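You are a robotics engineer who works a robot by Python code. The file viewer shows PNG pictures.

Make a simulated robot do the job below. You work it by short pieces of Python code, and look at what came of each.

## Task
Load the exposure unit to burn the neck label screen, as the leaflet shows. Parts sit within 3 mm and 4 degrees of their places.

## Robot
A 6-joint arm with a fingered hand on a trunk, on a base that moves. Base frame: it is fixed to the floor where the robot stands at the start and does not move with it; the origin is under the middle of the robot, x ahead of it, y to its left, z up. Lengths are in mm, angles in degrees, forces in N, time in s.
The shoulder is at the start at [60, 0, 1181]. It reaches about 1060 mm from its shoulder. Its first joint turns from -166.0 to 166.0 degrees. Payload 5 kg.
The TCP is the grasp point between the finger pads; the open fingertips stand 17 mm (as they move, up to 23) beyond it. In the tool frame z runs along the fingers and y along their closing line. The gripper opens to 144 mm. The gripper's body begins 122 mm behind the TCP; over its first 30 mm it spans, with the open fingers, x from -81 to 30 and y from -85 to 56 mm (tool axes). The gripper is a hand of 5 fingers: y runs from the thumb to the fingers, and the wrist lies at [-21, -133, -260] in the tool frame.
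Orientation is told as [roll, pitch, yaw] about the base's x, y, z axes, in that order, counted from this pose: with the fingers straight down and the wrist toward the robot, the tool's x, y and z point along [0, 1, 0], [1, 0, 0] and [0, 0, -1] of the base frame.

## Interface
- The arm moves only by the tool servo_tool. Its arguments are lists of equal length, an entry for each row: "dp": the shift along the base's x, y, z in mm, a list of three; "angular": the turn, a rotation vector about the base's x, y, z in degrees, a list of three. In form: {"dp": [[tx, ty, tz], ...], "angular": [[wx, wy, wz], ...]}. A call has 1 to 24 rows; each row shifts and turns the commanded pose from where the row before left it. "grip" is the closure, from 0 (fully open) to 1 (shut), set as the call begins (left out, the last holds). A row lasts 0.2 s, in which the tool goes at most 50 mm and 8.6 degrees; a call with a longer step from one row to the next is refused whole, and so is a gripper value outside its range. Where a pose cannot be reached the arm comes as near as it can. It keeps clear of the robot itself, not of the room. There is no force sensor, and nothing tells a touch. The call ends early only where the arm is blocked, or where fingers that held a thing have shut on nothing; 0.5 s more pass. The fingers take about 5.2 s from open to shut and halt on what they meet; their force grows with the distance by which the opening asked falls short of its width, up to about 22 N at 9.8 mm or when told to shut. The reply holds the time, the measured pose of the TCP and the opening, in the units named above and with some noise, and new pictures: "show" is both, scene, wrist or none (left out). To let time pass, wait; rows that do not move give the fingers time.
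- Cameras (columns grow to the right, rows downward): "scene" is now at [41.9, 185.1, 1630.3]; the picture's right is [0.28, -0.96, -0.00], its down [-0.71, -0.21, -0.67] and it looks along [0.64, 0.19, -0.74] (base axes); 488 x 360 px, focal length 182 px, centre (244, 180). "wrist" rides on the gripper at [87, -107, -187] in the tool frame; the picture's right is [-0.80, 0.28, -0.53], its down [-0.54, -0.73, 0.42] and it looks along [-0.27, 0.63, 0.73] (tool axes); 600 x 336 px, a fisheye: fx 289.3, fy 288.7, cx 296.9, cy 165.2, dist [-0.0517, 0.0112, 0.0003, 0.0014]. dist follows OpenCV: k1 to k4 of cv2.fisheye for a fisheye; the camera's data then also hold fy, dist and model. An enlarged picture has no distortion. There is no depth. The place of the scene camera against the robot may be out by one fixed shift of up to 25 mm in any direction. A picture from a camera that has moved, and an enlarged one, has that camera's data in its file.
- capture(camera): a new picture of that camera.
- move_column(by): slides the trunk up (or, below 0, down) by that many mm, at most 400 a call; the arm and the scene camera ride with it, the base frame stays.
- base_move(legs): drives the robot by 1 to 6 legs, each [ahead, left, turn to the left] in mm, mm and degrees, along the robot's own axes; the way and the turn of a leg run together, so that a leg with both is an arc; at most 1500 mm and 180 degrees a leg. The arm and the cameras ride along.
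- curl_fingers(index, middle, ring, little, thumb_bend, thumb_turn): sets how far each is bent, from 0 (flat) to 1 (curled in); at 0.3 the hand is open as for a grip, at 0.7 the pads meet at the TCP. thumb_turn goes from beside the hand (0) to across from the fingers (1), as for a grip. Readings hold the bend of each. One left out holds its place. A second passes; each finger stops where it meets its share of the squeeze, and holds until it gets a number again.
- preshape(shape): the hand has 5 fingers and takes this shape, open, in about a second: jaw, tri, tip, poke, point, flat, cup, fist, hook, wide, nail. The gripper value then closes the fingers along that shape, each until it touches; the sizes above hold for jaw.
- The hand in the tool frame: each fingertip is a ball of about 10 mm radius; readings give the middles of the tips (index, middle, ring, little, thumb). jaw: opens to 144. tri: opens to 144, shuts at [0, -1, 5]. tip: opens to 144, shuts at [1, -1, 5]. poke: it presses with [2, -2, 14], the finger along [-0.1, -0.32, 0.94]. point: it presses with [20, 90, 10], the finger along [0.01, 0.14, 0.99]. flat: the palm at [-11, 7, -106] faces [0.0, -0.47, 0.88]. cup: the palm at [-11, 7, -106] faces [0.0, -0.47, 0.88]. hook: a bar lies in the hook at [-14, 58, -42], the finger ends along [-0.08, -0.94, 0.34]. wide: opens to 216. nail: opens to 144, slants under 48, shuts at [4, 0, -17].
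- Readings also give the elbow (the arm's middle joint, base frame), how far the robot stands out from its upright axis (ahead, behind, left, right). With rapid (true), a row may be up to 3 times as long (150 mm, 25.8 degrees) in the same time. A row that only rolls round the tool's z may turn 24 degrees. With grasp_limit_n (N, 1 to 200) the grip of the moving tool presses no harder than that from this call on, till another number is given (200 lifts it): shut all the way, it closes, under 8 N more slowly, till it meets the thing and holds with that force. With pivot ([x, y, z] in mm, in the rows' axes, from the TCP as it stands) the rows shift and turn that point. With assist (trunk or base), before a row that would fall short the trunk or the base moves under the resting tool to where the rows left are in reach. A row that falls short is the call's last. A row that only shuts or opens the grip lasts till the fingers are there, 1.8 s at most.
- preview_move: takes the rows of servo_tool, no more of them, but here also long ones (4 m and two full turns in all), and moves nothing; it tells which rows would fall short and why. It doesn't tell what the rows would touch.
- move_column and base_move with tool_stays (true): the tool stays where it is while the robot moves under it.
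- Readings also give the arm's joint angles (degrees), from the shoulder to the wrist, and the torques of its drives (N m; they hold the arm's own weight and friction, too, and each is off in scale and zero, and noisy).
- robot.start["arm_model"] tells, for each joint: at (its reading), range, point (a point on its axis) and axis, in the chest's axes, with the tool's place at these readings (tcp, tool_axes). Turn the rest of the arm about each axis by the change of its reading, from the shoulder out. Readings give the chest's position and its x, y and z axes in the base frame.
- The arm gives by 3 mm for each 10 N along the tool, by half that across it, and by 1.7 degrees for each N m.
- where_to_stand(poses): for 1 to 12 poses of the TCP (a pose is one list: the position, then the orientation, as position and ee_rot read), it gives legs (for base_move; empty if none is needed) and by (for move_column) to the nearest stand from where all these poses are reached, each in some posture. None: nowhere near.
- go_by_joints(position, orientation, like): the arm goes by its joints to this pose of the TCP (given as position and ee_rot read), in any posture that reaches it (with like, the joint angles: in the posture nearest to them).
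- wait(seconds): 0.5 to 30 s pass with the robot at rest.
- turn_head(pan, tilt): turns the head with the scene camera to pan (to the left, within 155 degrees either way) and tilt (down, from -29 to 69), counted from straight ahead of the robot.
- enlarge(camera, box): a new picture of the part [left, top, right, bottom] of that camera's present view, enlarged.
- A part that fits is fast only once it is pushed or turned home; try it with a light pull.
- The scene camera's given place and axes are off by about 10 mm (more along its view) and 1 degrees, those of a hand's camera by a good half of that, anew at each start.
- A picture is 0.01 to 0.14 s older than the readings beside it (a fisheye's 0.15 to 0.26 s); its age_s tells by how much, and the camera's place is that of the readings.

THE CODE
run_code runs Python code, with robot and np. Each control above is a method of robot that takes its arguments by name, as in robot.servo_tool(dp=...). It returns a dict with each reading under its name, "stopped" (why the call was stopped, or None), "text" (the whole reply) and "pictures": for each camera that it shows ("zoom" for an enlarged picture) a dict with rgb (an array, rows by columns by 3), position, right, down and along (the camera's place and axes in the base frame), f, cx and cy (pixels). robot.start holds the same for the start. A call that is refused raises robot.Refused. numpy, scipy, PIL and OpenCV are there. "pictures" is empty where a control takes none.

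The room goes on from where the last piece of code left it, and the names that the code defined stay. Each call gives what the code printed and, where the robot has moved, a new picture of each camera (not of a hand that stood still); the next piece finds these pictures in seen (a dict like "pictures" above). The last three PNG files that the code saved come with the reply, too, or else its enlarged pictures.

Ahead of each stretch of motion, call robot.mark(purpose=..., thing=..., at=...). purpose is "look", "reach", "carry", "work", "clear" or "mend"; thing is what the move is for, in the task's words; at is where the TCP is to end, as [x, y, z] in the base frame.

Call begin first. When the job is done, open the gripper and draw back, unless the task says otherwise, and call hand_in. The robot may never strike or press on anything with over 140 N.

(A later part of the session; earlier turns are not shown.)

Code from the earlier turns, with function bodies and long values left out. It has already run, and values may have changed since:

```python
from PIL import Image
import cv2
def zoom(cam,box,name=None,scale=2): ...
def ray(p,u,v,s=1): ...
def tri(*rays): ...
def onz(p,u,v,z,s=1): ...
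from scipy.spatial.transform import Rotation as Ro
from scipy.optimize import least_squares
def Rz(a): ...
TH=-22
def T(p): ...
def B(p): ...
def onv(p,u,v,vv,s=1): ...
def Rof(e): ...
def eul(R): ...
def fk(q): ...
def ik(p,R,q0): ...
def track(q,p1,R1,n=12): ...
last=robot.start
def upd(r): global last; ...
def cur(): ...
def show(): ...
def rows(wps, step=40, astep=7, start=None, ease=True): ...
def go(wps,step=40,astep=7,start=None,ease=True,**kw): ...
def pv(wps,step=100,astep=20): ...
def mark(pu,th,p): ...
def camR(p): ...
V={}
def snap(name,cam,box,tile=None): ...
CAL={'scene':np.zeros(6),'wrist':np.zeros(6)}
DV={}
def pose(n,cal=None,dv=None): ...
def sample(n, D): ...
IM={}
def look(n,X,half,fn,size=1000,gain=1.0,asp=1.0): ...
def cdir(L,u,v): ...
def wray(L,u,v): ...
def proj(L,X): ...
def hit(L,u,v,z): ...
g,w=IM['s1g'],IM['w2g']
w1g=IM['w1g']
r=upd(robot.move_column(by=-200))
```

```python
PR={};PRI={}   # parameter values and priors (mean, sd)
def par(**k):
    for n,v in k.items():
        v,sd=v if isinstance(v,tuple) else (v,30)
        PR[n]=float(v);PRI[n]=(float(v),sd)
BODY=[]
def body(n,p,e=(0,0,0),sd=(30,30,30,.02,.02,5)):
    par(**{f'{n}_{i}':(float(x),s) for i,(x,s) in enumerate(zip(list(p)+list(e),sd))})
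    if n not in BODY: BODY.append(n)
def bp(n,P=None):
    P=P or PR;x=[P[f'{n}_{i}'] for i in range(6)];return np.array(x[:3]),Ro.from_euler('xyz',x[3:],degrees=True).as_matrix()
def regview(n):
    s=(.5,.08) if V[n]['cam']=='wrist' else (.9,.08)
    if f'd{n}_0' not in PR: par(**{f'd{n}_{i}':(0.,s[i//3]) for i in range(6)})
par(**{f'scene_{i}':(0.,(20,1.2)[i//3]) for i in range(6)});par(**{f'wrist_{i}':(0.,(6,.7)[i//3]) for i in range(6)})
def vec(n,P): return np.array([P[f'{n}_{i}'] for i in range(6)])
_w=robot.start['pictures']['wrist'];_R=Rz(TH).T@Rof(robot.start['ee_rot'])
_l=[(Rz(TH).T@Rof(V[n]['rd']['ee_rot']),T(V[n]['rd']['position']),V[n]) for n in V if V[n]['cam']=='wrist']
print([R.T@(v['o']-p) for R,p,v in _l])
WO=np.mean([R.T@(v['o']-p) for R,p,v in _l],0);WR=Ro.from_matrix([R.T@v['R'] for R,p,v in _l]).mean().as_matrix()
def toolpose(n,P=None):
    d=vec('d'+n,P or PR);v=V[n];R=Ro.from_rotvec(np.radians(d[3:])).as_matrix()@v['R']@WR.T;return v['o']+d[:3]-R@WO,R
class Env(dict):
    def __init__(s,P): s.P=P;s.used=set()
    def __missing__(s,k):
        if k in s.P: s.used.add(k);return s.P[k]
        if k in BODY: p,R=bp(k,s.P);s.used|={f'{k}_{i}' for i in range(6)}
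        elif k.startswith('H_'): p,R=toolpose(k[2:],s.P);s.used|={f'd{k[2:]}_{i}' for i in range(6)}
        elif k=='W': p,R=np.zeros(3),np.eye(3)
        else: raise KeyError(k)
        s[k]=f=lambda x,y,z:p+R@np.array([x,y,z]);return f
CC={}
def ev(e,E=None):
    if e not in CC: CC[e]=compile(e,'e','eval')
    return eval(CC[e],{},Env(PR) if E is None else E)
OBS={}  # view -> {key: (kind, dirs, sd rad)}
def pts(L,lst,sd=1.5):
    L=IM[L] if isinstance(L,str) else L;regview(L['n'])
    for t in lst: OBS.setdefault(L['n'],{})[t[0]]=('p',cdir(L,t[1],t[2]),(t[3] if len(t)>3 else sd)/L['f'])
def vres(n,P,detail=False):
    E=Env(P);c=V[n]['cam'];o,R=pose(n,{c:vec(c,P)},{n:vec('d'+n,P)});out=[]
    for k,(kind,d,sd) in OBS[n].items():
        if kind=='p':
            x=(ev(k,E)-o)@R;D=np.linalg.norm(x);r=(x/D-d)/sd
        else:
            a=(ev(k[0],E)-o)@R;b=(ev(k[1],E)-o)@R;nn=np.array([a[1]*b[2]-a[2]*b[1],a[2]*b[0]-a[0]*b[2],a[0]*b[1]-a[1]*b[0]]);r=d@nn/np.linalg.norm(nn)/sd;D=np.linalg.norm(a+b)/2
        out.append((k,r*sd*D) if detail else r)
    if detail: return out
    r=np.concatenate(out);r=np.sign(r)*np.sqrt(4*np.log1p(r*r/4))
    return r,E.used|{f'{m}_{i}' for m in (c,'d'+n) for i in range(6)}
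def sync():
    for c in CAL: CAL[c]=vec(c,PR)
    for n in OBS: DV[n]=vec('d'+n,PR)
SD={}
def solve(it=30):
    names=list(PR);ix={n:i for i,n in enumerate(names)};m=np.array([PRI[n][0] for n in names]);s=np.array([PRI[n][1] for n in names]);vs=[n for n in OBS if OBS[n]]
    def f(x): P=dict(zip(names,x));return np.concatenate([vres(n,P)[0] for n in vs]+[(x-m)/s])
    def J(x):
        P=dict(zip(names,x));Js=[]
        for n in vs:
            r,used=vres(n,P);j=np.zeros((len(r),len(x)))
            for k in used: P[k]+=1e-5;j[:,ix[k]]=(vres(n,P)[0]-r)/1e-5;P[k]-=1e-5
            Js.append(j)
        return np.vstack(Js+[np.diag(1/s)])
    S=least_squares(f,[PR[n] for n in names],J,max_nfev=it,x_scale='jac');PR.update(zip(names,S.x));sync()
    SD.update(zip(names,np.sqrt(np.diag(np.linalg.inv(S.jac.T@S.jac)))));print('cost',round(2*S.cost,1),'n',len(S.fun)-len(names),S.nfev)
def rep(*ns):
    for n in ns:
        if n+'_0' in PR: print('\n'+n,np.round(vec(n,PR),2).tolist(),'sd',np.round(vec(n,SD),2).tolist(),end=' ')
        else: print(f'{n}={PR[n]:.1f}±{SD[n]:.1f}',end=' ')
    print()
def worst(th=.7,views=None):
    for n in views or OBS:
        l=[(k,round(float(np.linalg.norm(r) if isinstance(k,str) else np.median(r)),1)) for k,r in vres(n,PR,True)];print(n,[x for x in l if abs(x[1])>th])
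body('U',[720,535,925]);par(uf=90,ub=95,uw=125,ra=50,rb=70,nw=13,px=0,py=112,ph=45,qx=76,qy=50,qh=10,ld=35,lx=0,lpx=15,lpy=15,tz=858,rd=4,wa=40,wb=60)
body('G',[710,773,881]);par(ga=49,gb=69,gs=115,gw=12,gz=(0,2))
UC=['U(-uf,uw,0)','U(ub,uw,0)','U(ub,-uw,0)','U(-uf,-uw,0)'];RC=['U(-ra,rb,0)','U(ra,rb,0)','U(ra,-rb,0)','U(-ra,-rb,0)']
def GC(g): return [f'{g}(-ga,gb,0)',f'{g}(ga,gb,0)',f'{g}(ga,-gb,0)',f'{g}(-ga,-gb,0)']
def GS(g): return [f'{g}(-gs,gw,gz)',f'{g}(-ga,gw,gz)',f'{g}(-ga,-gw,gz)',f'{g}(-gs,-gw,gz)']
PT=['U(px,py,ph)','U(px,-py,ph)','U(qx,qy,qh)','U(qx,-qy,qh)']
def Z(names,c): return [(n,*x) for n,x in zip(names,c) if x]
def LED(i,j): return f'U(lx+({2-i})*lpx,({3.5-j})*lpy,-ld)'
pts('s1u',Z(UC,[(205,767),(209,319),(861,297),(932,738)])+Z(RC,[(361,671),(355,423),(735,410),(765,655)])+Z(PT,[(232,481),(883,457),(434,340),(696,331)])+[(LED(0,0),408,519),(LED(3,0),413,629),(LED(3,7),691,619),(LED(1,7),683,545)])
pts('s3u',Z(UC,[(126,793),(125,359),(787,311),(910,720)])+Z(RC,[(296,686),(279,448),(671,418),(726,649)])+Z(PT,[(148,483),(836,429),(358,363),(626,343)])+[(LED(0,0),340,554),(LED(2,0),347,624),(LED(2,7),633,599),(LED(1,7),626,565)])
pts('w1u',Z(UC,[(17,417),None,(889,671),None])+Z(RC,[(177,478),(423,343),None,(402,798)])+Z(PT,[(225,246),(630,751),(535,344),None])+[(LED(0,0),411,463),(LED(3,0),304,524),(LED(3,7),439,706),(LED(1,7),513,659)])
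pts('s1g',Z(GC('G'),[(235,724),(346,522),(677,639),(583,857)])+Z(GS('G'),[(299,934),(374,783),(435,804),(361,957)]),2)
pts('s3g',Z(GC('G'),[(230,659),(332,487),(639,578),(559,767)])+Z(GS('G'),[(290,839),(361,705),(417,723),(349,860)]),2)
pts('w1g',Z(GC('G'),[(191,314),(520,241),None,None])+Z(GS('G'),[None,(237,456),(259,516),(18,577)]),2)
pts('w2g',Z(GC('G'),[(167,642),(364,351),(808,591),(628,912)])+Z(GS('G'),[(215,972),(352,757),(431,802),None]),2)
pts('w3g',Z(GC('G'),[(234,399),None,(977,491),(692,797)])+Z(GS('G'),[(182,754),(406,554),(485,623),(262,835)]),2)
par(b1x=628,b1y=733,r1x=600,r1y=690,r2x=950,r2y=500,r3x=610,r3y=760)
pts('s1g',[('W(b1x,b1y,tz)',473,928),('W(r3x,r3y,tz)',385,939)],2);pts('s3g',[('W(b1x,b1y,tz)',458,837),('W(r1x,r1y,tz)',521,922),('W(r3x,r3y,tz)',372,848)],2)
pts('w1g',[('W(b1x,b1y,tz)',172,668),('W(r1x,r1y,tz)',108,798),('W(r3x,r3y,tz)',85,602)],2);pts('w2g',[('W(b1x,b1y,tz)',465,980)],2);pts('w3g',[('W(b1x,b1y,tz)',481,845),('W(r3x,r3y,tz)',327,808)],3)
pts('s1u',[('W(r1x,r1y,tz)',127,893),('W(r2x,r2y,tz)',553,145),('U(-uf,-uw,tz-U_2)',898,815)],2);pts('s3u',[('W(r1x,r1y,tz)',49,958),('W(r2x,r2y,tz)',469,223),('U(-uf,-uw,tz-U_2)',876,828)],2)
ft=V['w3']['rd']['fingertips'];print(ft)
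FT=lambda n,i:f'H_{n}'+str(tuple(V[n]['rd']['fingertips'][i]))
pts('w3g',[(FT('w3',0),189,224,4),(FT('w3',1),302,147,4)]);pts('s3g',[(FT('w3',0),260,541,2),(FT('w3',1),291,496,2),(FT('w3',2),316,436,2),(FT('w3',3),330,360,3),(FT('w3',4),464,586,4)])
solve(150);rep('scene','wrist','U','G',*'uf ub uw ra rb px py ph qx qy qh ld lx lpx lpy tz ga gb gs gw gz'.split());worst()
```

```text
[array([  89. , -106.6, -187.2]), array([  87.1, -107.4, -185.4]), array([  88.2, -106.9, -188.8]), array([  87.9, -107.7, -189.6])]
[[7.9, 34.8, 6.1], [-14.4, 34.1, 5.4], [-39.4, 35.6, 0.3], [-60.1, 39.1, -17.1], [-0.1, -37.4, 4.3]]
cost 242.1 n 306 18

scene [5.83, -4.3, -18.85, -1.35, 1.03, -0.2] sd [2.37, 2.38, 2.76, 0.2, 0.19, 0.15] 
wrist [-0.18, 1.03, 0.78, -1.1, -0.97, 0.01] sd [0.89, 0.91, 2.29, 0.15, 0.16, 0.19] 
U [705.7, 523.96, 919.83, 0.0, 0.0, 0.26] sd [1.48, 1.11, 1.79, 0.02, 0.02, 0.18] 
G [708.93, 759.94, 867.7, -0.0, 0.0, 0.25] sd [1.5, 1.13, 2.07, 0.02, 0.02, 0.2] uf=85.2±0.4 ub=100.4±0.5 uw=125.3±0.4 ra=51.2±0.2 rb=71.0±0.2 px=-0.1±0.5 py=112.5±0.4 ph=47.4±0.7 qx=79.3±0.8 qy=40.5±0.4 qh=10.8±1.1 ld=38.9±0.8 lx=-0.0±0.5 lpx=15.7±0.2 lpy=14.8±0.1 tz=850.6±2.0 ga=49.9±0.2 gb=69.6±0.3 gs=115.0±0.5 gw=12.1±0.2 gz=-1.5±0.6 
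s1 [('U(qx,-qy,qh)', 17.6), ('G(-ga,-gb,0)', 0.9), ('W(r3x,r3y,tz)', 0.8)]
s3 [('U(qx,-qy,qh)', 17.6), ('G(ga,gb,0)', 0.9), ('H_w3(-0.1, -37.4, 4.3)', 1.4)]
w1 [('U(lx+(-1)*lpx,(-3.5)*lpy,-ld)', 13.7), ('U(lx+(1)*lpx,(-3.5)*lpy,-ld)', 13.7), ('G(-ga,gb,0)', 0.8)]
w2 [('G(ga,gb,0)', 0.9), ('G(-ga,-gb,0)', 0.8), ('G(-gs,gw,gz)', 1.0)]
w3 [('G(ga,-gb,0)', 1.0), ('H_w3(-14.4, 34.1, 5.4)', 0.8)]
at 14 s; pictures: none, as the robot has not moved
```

```python
from scipy.ndimage import gaussian_filter1d
WO=np.array([87.3,-107.1,-187.3])
def regview(n,force=False):
    if f'd{n}_0' in PR and not force: return
    v=V[n];m=np.zeros(6);s=(.8,.07)
    if v['cam']=='wrist':
        R=Rz(TH).T@Rof(v['rd']['ee_rot']);p=T(v['rd']['position'])
        m=np.r_[p+R@WO-v['o'],np.degrees(Ro.from_matrix(R@WR@v['R'].T).as_rotvec())]/2;s=(.6,.08)
    par(**{f'd{n}_{i}':(float(m[i]),s[i//3]) for i in range(6)})
for n in V: regview(n,True);print(n,np.round(vec('d'+n,PR),2).tolist())
par(qy2=58)
for n in ('s1','s3'): OBS[n]['U(qx,-qy2,qh)']=OBS[n].pop('U(qx,-qy,qh)')
PT[3]='U(qx,-qy2,qh)'
for i in (1,3): OBS['w1'][LED(i,6)]=OBS['w1'].pop(LED(i,7))
def edge(n,a,b,rng=1.2,t=(.08,.92),m=10,sdpx=None,minc=4,store=True):
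    regview(n);o,R=pose(n);A=(ev(a)-o)@R;Bb=(ev(b)-o)@R;nn=np.cross(A,Bb);nn/=np.linalg.norm(nn)
    px=1/1090 if V[n]['cam']=='scene' else 1/1500
    ts=np.linspace(t[0],t[1],m*12);X=A+(Bb-A)*ts[:,None];D=np.linalg.norm(X,axis=1);X/=D[:,None]
    k=int(np.ceil(rng/D.mean()/(px/4)));offs=np.arange(-k-10,k+11)*px/4
    im=sample(n,X[:,None,:]+offs[None,:,None]*nn).reshape(m,12,-1,3).mean(1)
    g=np.linalg.norm(gaussian_filter1d(im,2.5,axis=1,order=1),axis=2)[:,10:-10]*4
    j=g.argmax(1);ok=(j>0)&(j<2*k)&(g.max(1)>minc);Xm=X.reshape(m,12,3).mean(1);ds=[]
    for i in np.where(ok)[0]:
        y0,y1,y2=g[i,j[i]-1:j[i]+2];d=Xm[i]+nn*(j[i]-k+.5*(y0-y2)/(y0-2*y1+y2))*px/4;ds.append(d/np.linalg.norm(d))
    if len(ds)>=3 and store: OBS.setdefault(n,{})[(a,b)]=('e',np.array(ds),px*(sdpx or 1.0))
    return len(ds)
def loop(n,c,skip=(),**k): return [edge(n,c[i],c[(i+1)%len(c)],**k) for i in range(len(c)) if i not in skip]
def ortho(n,e,half,res=.1):
    # top view round point e on its horizontal plane; rows: -u, cols: -v
    X=ev(e) if isinstance(e,str) else np.array(e,float);o,R=pose(n);s=np.arange(-half,half+1e-6,res);a,b=np.meshgrid(s,s)
    Pw=X+np.stack([-b,-a,0*a],-1);return sample(n,(Pw-o)@R),Pw
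def leds(n):
    regview(n);c=0;o,R=pose(n)
    for i in range(5):
        for j in range(8):
            im,Pw=ortho(n,LED(i,j),6.5,.2);s=(im[...,2]-im[...,1])/(im.sum(2)+1);lo,hi=np.percentile(s,[20,95])
            if hi-lo<.1: continue
            m=s>(lo+hi)/2;area=m.sum()*.04
            if m[0].any() or m[-1].any() or m[:,0].any() or m[:,-1].any(): continue
            ee=np.sqrt(np.linalg.eigvalsh(np.cov(Pw[m][:,:2].T)))
            if ee[0]/ee[1]<.9 or area<15: continue
            d=(Pw[m].mean(0)-o)@R;OBS.setdefault(n,{})[LED(i,j)]=('p',d/np.linalg.norm(d),4e-4);c+=1
    return c
def draw(fn,extra=(),out=None,obs=True):
    L=IM[fn];im=L['im'].copy()
    for k,(kind,d,sd) in (OBS.get(L['n'],{}).items() if obs else []):
        q=np.atleast_2d(d)@L['Q'];uv=q[:,:2]/q[:,2:]*L['f']+[L['cx'],L['cy']]
        for x in uv: cv2.circle(im,tuple(np.round(x).astype(int).tolist()),1,(255,0,0),-1)
        for e in ([k] if kind=='p' else k): cv2.circle(im,tuple(np.round(proj(L,ev(e))).astype(int).tolist()),4,(0,255,0),1)
    for c in extra:
        uv=proj(L,[ev(e) if isinstance(e,str) else e for e in c]);cv2.polylines(im,[np.round(uv*16).astype('i4')],True,(0,255,255),1,cv2.LINE_AA,4)
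    Image.fromarray(im).save((out or fn)+'.png')
for n in ('s1','s2','s3','w1'): print(n,leds(n),loop(n,UC,skip=(1,) if n=='w1' else ()),loop(n,RC))
for n in ('s1','s2','s3','w1','w2','w2b','w3'): print(n,loop(n,GC('G'),skip=(3,2) if n in('w1',) else (3,),t=(.55,.95) if 0 else (.08,.92)),loop(n,GS('G'),skip=(2,3)))
solve();rep('scene','wrist','U','G',*'uf ub uw ra rb px py ph qx qy qy2 qh ld lx lpx lpy tz ga gb gs gw gz'.split());worst()
for n in OBS: print(n,np.round(vec('d'+n,PR)-[PRI[f'd{n}_{i}'][0] for i in range(6)],2).tolist())
look('w3',[610,760,878],35,'w3t');look('s3',[610,760,878],35,'s3t',size=600);look('w1',[610,760,878],35,'w1t',size=600);
```

```text
s1 [0.0, 0.0, 0.0, 0.0, 0.0, 0.0]
w1 [0.84, -0.25, 0.04, -0.04, 0.01, -0.02]
s2 [0.0, 0.0, 0.0, 0.0, 0.0, 0.0]
w2 [-0.1, 0.17, 0.97, 0.02, 0.02, -0.01]
s2h [0.0, 0.0, 0.0, 0.0, 0.0, 0.0]
w2b [0.44, -0.09, -0.76, 0.03, -0.01, 0.01]
s3 [0.0, 0.0, 0.0, 0.0, 0.0, 0.0]
w3 [0.3, 0.29, -1.16, -0.01, -0.02, 0.01]
s1 0 [10, 10, 10, 10] [10, 10, 10, 8]
s2 0 [10, 10, 10, 10] [10, 10, 10, 8]
s3 0 [10, 10, 9, 10] [10, 10, 10, 8]
w1 7 [7, 10, 10] [10, 10, 10, 8]
s1 [10, 10, 10] [10, 10]
s2 [10, 10, 10] [10, 10]
s3 [10, 8, 10] [10, 10]
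w1 [10, 10] [6, 10]
w2 [10, 10, 10] [10, 10]
w2b [0, 10, 1] [0, 0]
w3 [10, 6, 10] [6, 10]
cost 159.6 n 911 13

scene [4.9, -4.19, -19.4, -1.38, 1.07, -0.3] sd [1.83, 1.54, 2.33, 0.12, 0.14, 0.13] 
wrist [-0.79, 1.07, 0.55, -1.02, -0.98, -0.11] sd [0.71, 0.81, 1.97, 0.12, 0.13, 0.15] 
U [705.57, 524.1, 919.38, 0.0, 0.0, 0.39] sd [1.25, 0.98, 1.59, 0.02, 0.02, 0.16] 
G [708.36, 760.11, 866.99, -0.0, 0.0, 0.32] sd [1.25, 1.01, 1.72, 0.02, 0.02, 0.17] uf=85.4±0.2 ub=100.7±0.3 uw=125.7±0.3 ra=51.4±0.1 rb=71.5±0.2 px=0.1±0.4 py=112.7±0.3 ph=47.1±0.6 qx=79.7±0.7 qy=40.3±0.4 qy2=58.5±0.5 qh=11.0±0.9 ld=39.2±0.2 lx=0.2±0.2 lpx=15.7±0.1 lpy=14.9±0.0 tz=849.8±1.8 ga=50.2±0.1 gb=69.9±0.2 gs=115.0±0.3 gw=12.3±0.1 gz=-1.0±0.3 
s1 [('G(-ga,gb,0)', 1.0), ('G(ga,gb,0)', 0.8), ('G(-ga,-gb,0)', 1.2), ('G(-gs,gw,gz)', 0.8), ('W(r3x,r3y,tz)', 0.8)]
s3 [('U(-ra,rb,0)', 0.8), ('G(ga,gb,0)', 1.1), ('H_w3(-0.1, -37.4, 4.3)', 1.2)]
w1 [('U(-ra,rb,0)', 1.0), ('G(-ga,gb,0)', 1.3), (('G(ga,gb,0)', 'G(ga,-gb,0)'), 0.9)]
w2 [('G(-ga,gb,0)', 1.0), ('G(ga,gb,0)', 0.8), ('G(-ga,-gb,0)', 1.2), ('G(-gs,gw,gz)', 0.8)]
w3 [('G(-ga,-gb,0)', 1.1), ('H_w3(-14.4, 34.1, 5.4)', 0.8)]
s2 []
w2b []
s1 [-0.02, 0.17, 0.3, 0.01, -0.01, 0.04]
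s3 [0.17, -0.01, -0.59, -0.01, 0.02, -0.04]
w1 [0.03, 0.48, -0.07, 0.07, -0.03, 0.0]
w2 [-0.51, -1.14, 0.54, -0.16, 0.05, -0.02]
w3 [0.29, 0.68, -0.55, 0.07, 0.01, 0.03]
s2 [-0.16, -0.17, 0.32, -0.0, -0.0, -0.0]
w2b [0.2, 0.0, 0.08, 0.01, -0.04, -0.02]
at 14 s; pictures: w3t.png, s3t.png, w1t.png
```

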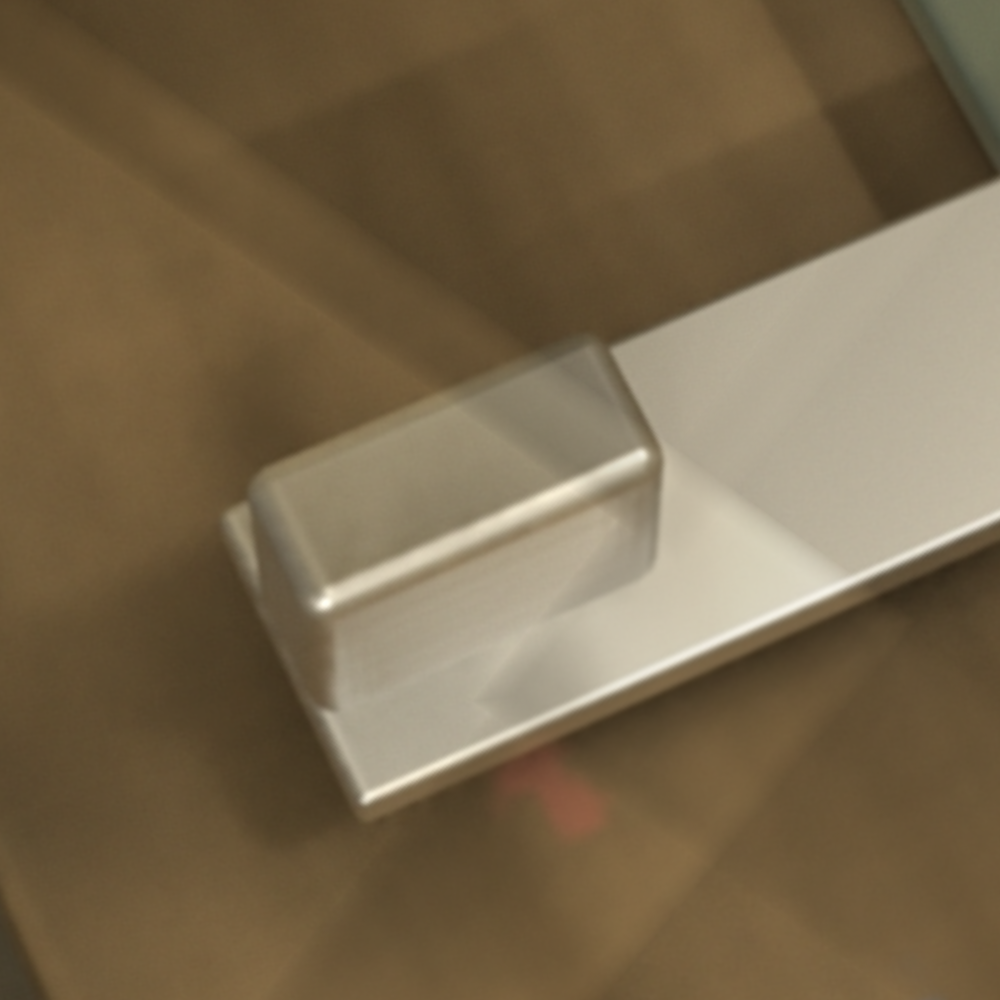

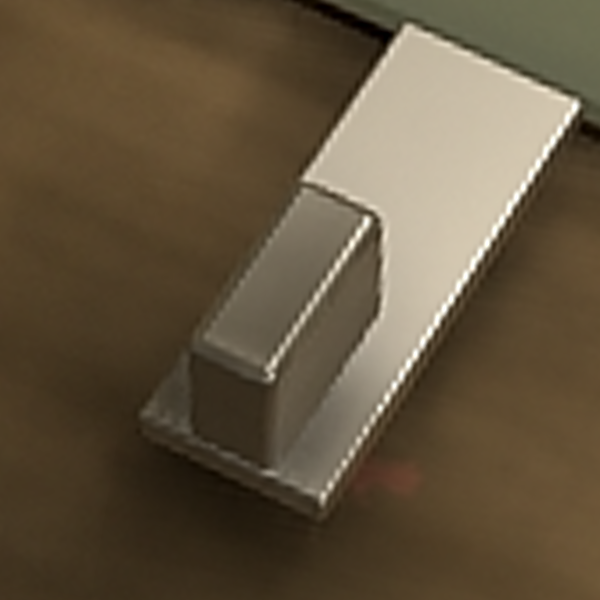

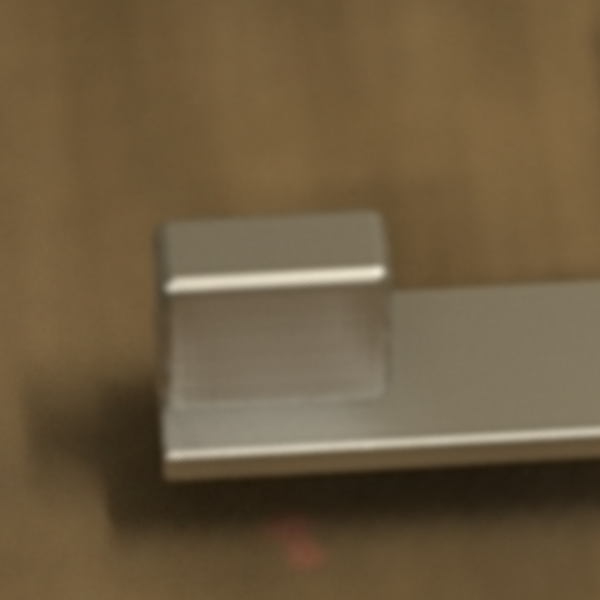

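```python
mark('reach','glass',[603,760,915])
r=upd(robot.preshape(shape='tri'));print(r['fingertips'],r['bend'],r['stands out'],r['width'])
CMD=[np.array([649.,761.7,979.7]),Rof([0,0,90])]
def mv(wps,step=40,astep=7,ease=True,**kw):
    r=go(wps,step,astep,start=tuple(CMD),ease=ease,**kw)
    for a,b in wps:
        CMD[0]=np.array(a,float)
        if b is not None: CMD[1]=Rof(b) if np.ndim(b)==1 else b
    print('  cmd',CMD[0],eul(CMD[1]),'tips',r['fingertips']);return r
mv([([603,760,915],[0,0,90.3])],step=8,grip=0.76)
print(last['stands out'],last['bend'])
```

```text
[[12.0, 80.0, 4.6], [-12.4, 80.4, 5.5], [-36.3, -10.2, -75.3], [-52.2, -13.2, -80.3], [0.1, -81.5, 2.8]] [0.32, 0.31, 0.93, 0.93, 0.31, 0.97] [473.0, 319.0, 464.0, 319.0] 139.3
T pos [602.7 759.7 915.5] rot [ 0.   0.2 90. ] w 33.4 q [-36.6, -7.7, 0.0, 126.0, 27.8, 53.5, -93.2] tq [1.16, -20.46, 0.12, -19.36, 2.16, 0.28, 0.12]
  cmd [603. 760. 915.] [ 0.   0.  90.3] tips [[11.9, 26.4, 5.7], [-13.0, 26.3, 5.8], [-35.4, -10.4, -78.7], [-53.0, -10.7, -88.1], [0.3, -29.1, 4.0]]
[427.0, 319.0, 436.0, 319.0] [0.6, 0.6, 0.95, 0.96, 0.61, 1.0]
at 18 s; pictures: scene, wrist
```

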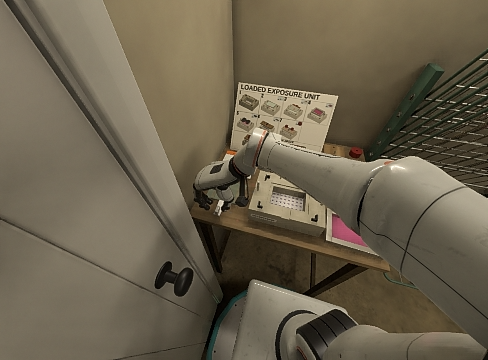

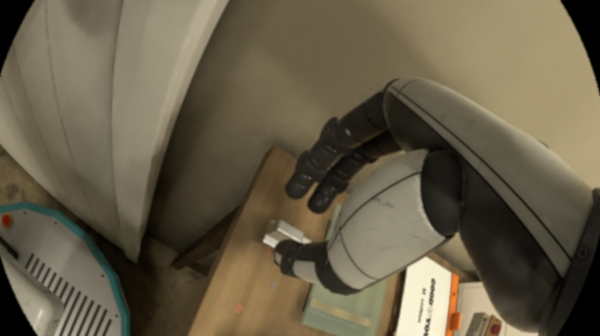

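```python
snap('s4','scene',[170,80,380,260]);snap('w4','wrist',[200,140,390,336])
look('s4',[605,760,900],60,'s4t',gain=1.5);look('w4',[605,760,905],55,'w4t',gain=1.5);look('s4',[1060,560,1000],270,'s4l',size=1400,asp=.75);
for fn in('s4t','w4t'):
    n=IM[fn]['n'];regview('w4');regview('s4');im=IM[fn]['im'].copy()
    for i in (0,1,4):
        X=ev(FT('w4',i));uv=proj(IM[fn],X);rr=10*IM[fn]['f']/np.linalg.norm(X-pose(n)[0]);cv2.circle(im,tuple(np.round(uv).astype(int).tolist()),int(rr),(0,255,0),1);print(fn,i,uv,rr)
    for c in (GS('G'),['G(-115,6,19)','G(-89,6,19)','G(-89,-6,19)','G(-115,-6,19)']):
        cv2.polylines(im,[np.round(proj(IM[fn],[ev(e) for e in c])).astype('i4')],True,(0,255,255),1)
    Image.fromarray(im).save(fn+'.png')
```

```text
s4 12 pos [ 307.5  590.6 1429.9] sd [0. 0. 0.]
w4 4 pos [ 515.4  653.6 1103. ] sd [0. 0. 0.]
s4t 0 [250.1 449.8] 84.21983118642576
s4t 1 [358.7 301.6] 82.71973674903569
s4t 4 [707.6 568.4] 85.74508641839655
w4t 0 [252.4 395.4] 89.26034275033781
w4t 1 [427.6 287.6] 86.18648805218713
w4t 4 [667.2 657.6] 98.27177832250217
at 18 s; pictures: s4l.png, s4t.png, w4t.png
```

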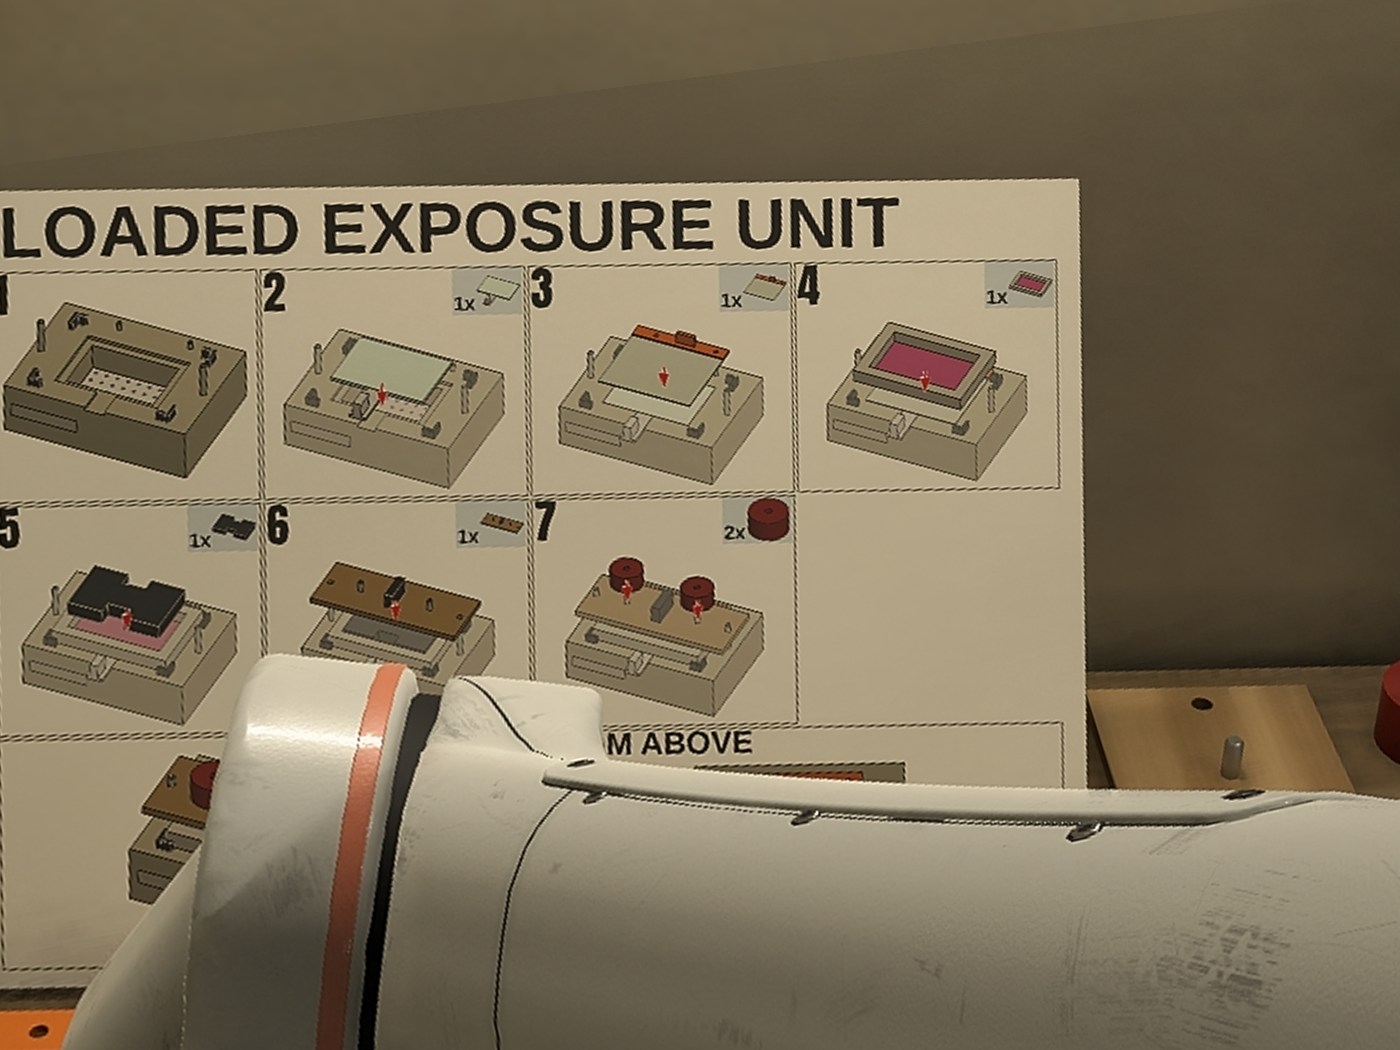

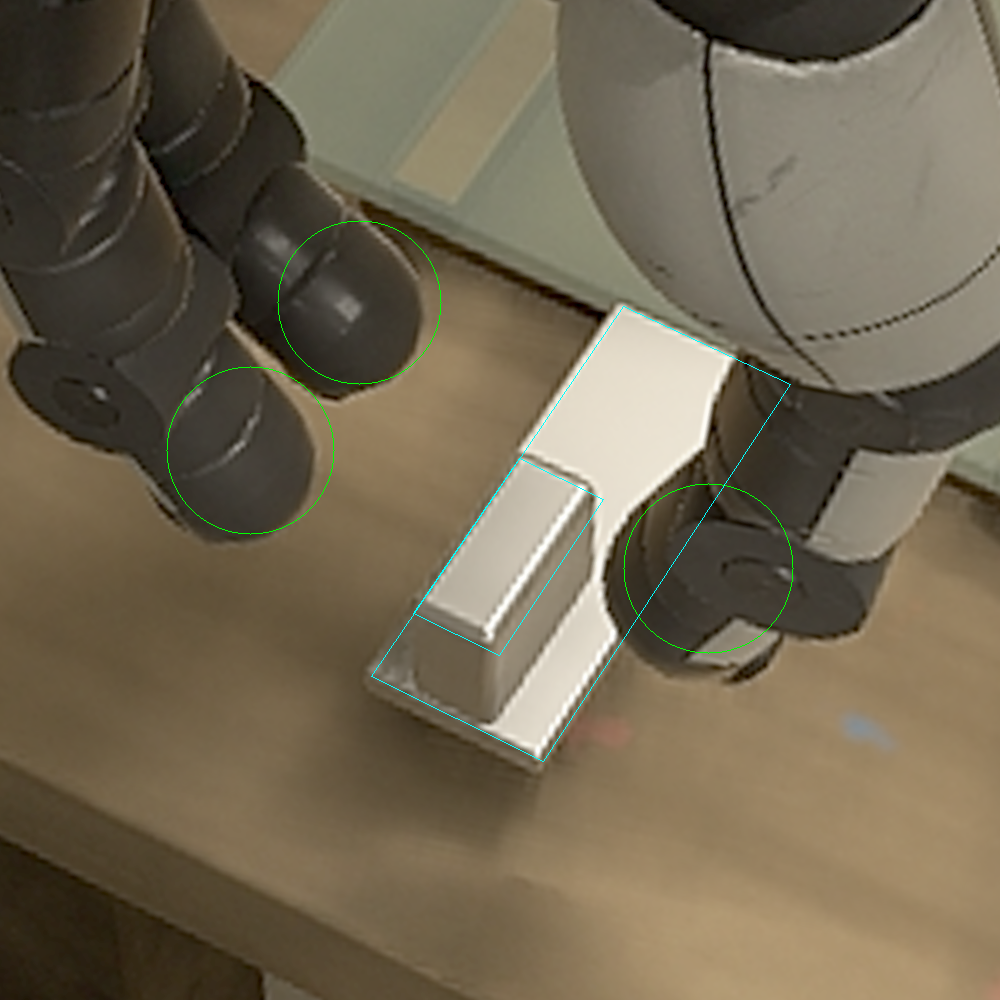

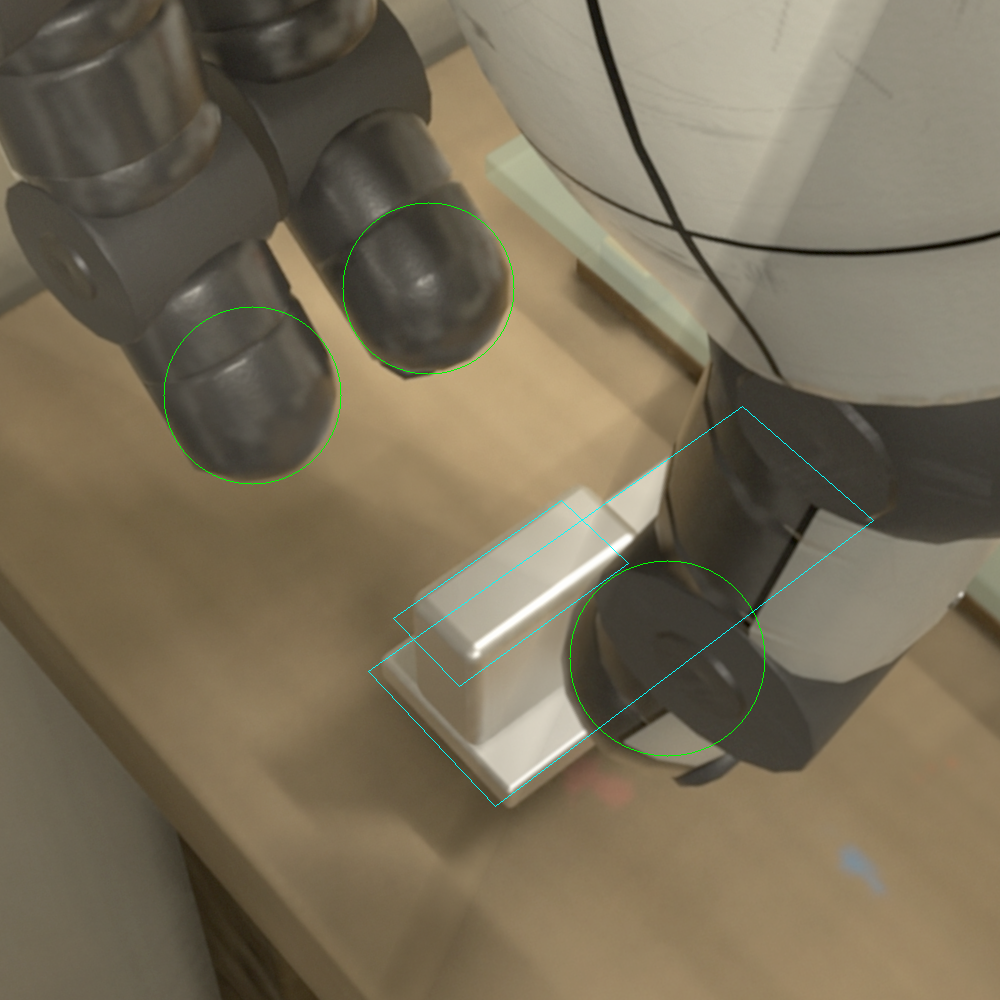

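```python
par(t0=115,t1=89,tw=5.5,th=19)
def GT(g): return [f'{g}(-t0,tw,th)',f'{g}(-t1,tw,th)',f'{g}(-t1,-tw,th)',f'{g}(-t0,-tw,th)']
pts('w4t',Z(GT('G'),[(410,597),(582,485),(640,538),(474,660)])+Z(GS('G'),[(381,658),None,None,(510,793)])+[('W(b1x,b1y,tz)',858,867),('W(r3x,r3y,tz)',602,785),(GC('G')[0],486,160),(FT('w4',0),250,395),(FT('w4',1),425,286),(FT('w4',4),668,657,8)],4)
pts('s4t',Z(GT('G'),[(411,604),(524,453),(595,487),(490,642)])+Z(GS('G'),[(365,671),(618,305),None,(541,756)])+[('W(b1x,b1y,tz)',865,730),(FT('w4',0),233,462),(FT('w4',1),341,317),(FT('w4',4),698,585,8)],3)
pts('w3t',Z(GT('G'),[(246,478),(597,331),(665,452),(325,610)]),6)
pts('s3t',Z(GT('G'),[(188,348),(303,181),(380,212),(273,380)]),4)
pts('w1t',Z(GT('G'),[(157,222),(383,208),(392,275),(163,290)]),4)
print(loop('s4',UC),loop('s4',RC))
solve();rep('scene','wrist','U','G',*'tz ga gb gs gw gz t0 t1 tw th'.split());worst(views=['s4','w4'])
for n in OBS: print(n,np.round(vec('d'+n,PR)-[PRI[f'd{n}_{i}'][0] for i in range(6)],2).tolist())
p,R=toolpose('w4');print(p,eul(R),[ev(FT('w4',i)) for i in (0,1,4)],ev('G(-(t0+t1)/2,0,th)'))
```

```text
[10, 2, 5, 10] [10, 10, 9, 7]
cost 196.7 n 1077 8

scene [5.36, -4.19, -17.48, -1.34, 1.08, -0.23] sd [1.61, 1.34, 1.65, 0.11, 0.13, 0.12] 
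wrist [-1.24, 1.3, 1.64, -1.07, -0.86, -0.12] sd [0.54, 0.59, 1.3, 0.11, 0.11, 0.14] 
U [706.4, 524.36, 919.38, 0.0, 0.0, 0.31] sd [0.88, 0.69, 1.09, 0.02, 0.02, 0.14] 
G [709.65, 760.12, 866.9, -0.0, -0.0, 0.23] sd [0.83, 0.69, 1.2, 0.02, 0.02, 0.16] tz=849.7±1.3 ga=50.2±0.1 gb=69.9±0.2 gs=114.7±0.3 gw=12.3±0.1 gz=-1.1±0.3 t0=114.5±0.3 t1=88.5±0.3 tw=5.3±0.1 th=20.3±0.4 
s4 []
w4 []
s1 [-0.09, 0.18, 0.39, 0.01, -0.01, 0.05]
s3 [0.12, 0.11, -0.33, -0.02, 0.01, -0.02]
w1 [0.08, 0.77, -0.05, 0.07, -0.0, 0.0]
w2 [-0.39, -1.26, 0.62, -0.17, 0.03, -0.03]
w3 [0.79, 0.46, -0.36, 0.09, -0.02, 0.01]
s2 [-0.23, -0.18, 0.39, -0.0, 0.0, 0.0]
w2b [0.31, 0.0, 0.12, 0.01, -0.06, -0.03]
w4 [-0.78, 0.06, -0.33, -0.0, 0.05, 0.04]
s4 [0.19, -0.13, -0.42, 0.01, -0.0, -0.03]
[601.8 759.8 915. ] [ 0.   0.2 90. ] [array([589.9, 786.2, 909.2]), array([614.8, 786.1, 909.1]), array([601.5, 730.7, 911.1])] [608.1 759.7 887.2]
at 18 s; pictures: none, as the robot has not moved
```

```python
def grip(g,n=1,**kw):
    r=upd(robot.servo_tool(dp=[[0,0,0]]*n,angular=[[0,0,0]]*n,grip=g,**kw));show();print('  tips',r['fingertips'],r['bend']);return r
mark('reach','glass',[608.3,760.6,883.3])
mv([([608.3,760.6,900],None),([608.3,760.6,883.3],None)],step=12)
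r=grip(1.0);print(r['text'])
snap('w5','wrist',[200,140,390,336]);snap('s5','scene',[180,160,260,230]);regview('w5');regview('s5')
look('w5',[608,760,880],50,'w5t',gain=1.5);draw('w5t',[GT('G'),GS('G'),GC('G')]);look('s5',[608,760,880],60,'s5t',gain=1.5);draw('s5t',[GT('G'),GS('G'),GC('G')])
```

```text
T pos [608.  760.7 884.5] rot [ 0.   0.2 90. ] w 33.4 q [-36.1, -4.4, 0.0, 127.5, 32.3, 49.8, -97.3] tq [0.84, -23.09, 0.18, -17.86, 2.19, 0.22, 0.04]
  cmd [608.3 760.6 883.3] [ 0.   0.  90.3] tips [[11.9, 26.4, 5.7], [-13.0, 26.3, 5.8], [-35.4, -10.4, -78.7], [-53.0, -10.7, -88.1], [0.3, -29.1, 4.0]]
T pos [608.3 760.7 884. ] rot [-0.1  0.1 90. ] w 6.6 q [-36.0, -4.4, 0.0, 127.6, 32.6, 49.7, -97.5] tq [0.9, -22.69, 0.06, -18.45, 2.28, 0.22, -0.02]
  tips [[11.8, 13.2, 5.1], [-11.6, 13.7, 4.9], [-34.1, -9.7, -85.9], [-51.5, -10.2, -94.1], [0.0, -13.4, 4.3]] [0.69, 0.68, 0.99, 1.0, 0.68, 1.0]
t: 20.9
position: [849.0, 477.4, 884.0]
ee_rot: [-0.1, 0.1, 68.0]
width: 6.6
shape: tri
bend: [0.69, 0.68, 0.99, 1.0, 0.68, 1.0]
fingertips: [[11.8, 13.2, 5.1], [-11.6, 13.7, 4.9], [-34.1, -9.7, -85.9], [-51.5, -10.2, -94.1], [0.0, -13.4, 4.3]]
joint angles: [-36.0, -4.4, 0.0, 127.6, 32.6, 49.7, -97.5]
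joint torques: [0.9, -22.69, 0.06, -18.45, 2.28, 0.22, -0.02]
elbow: [466.5, 257.9, 1334.8]
joints allow a turn about the tool's z of: [20.0, -80.0]
trunk travel left (down, up): [-390.0, 200.0]
robot x, y, heading: [398.7, 274.4, -21.7]
stands out: [433.0, 319.0, 427.0, 319.0]
chest position: [399.9, 274.3, 980.7]
chest axes: [[0.9288, -0.3706, -0.0003], [0.3706, 0.9288, -0.0011], [0.0007, 0.0009, 1.0]]
head pan, tilt: [16.3, 47.9]
w5 4 pos [ 521.4  653.5 1071.4] sd [0. 0. 0.]
s5 2 pos [ 307.5  590.6 1429.9] sd [0. 0. 0.]
at 21 s; pictures: scene, wrist, w5t.png, s5t.png
```

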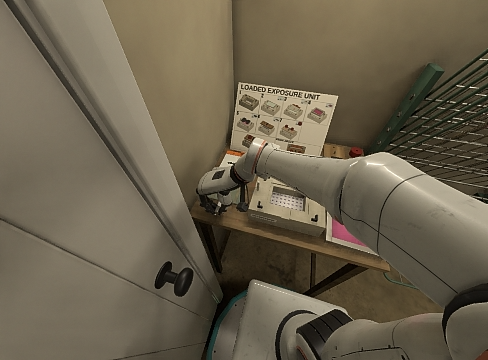

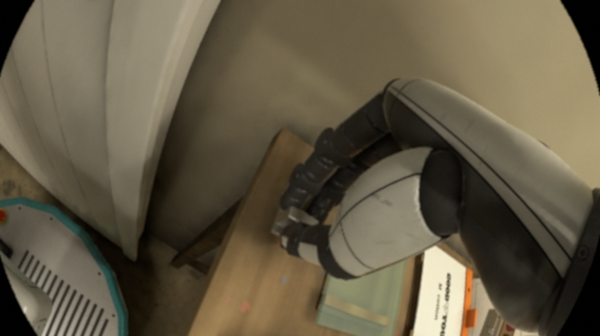

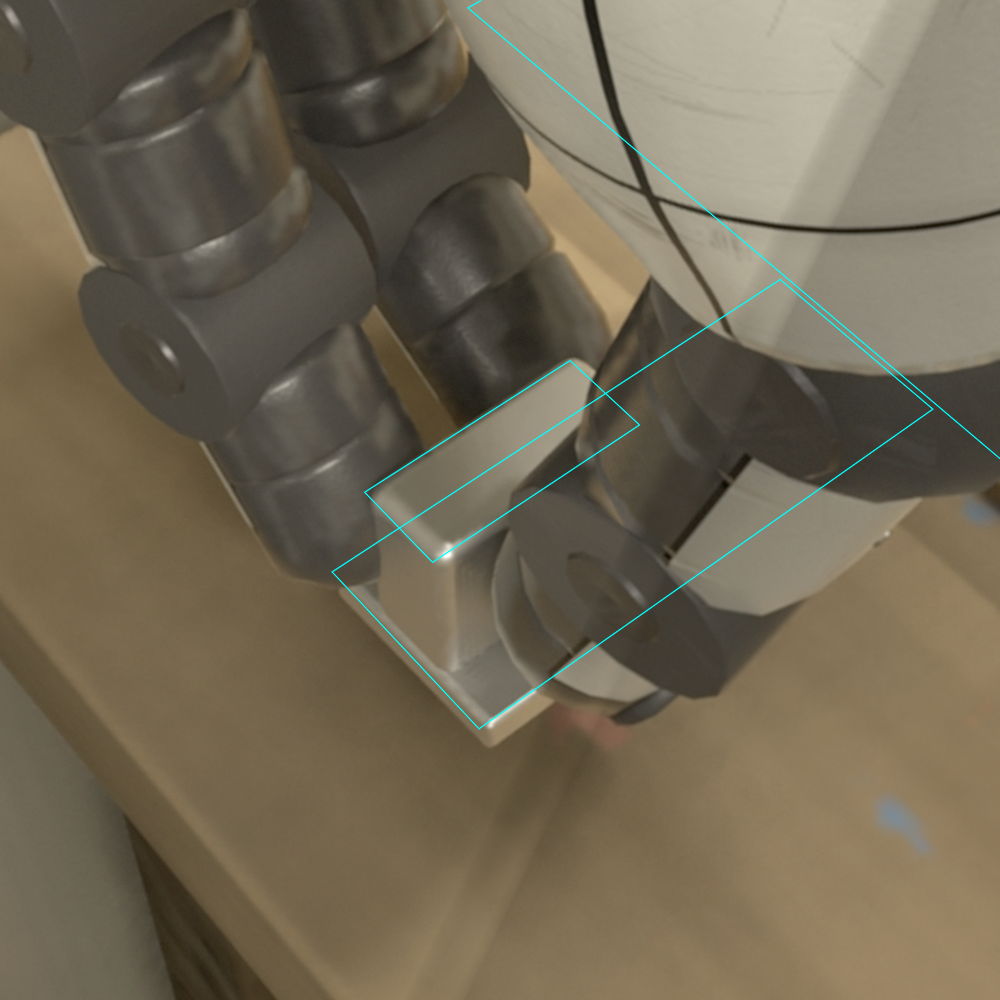

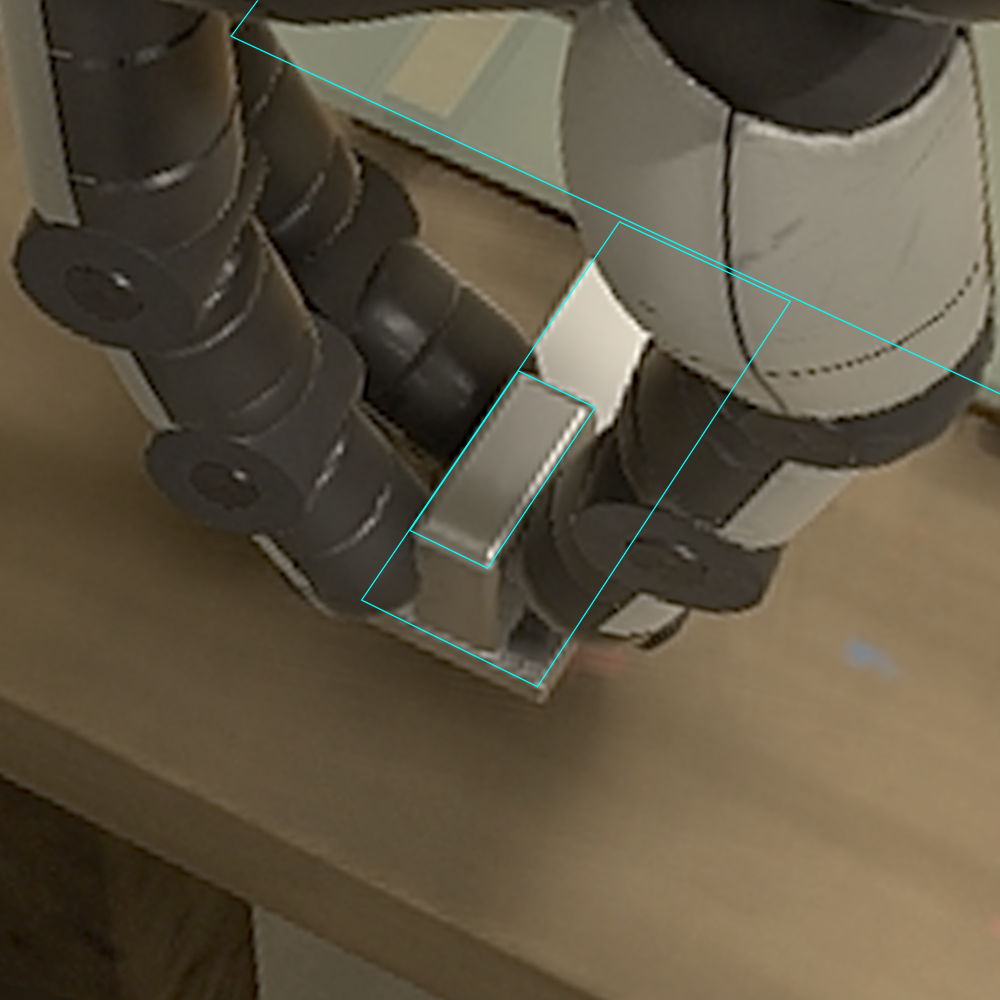

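```python
mark('carry','glass',[605,525,937])
mv([([608.3,760.6,908],None)],step=7)
snap('w6','wrist',[240,170,430,336]);snap('s6','scene',[180,160,270,230]);regview('w6');regview('s6')
body('G6',[709.6,760,891],(0,0,.2),sd=(5,5,20,10,10,5))
look('w6',[680,740,885],110,'w6t',gain=1.3);draw('w6t',[GT('G6'),GS('G6'),GC('G6')]);look('s6',[680,760,885],120,'s6t',gain=1.3);draw('s6t',[GT('G6'),GS('G6'),GC('G6')])
```

```text
T pos [608.2 762.3 907.8] rot [ 0.1  0.  90.5] w 6.3 q [-36.1, -6.1, 0.0, 125.6, 29.1, 53.2, -95.2] tq [0.5, -22.8, -0.07, -20.05, 2.23, 0.18, 0.01]
  cmd [608.3 760.6 908. ] [ 0.   0.  90.3] tips [[11.8, 13.2, 5.1], [-11.8, 14.5, 6.2], [-35.2, -6.3, -93.0], [-51.8, -8.1, -99.9], [0.0, -13.4, 4.3]]
w6 4 pos [ 521.5  654.1 1095.8] sd [0. 0. 0.]
s6 4 pos [ 307.6  590.7 1429.9] sd [0. 0. 0.]
at 22 s; pictures: scene, wrist, w6t.png, s6t.png
```

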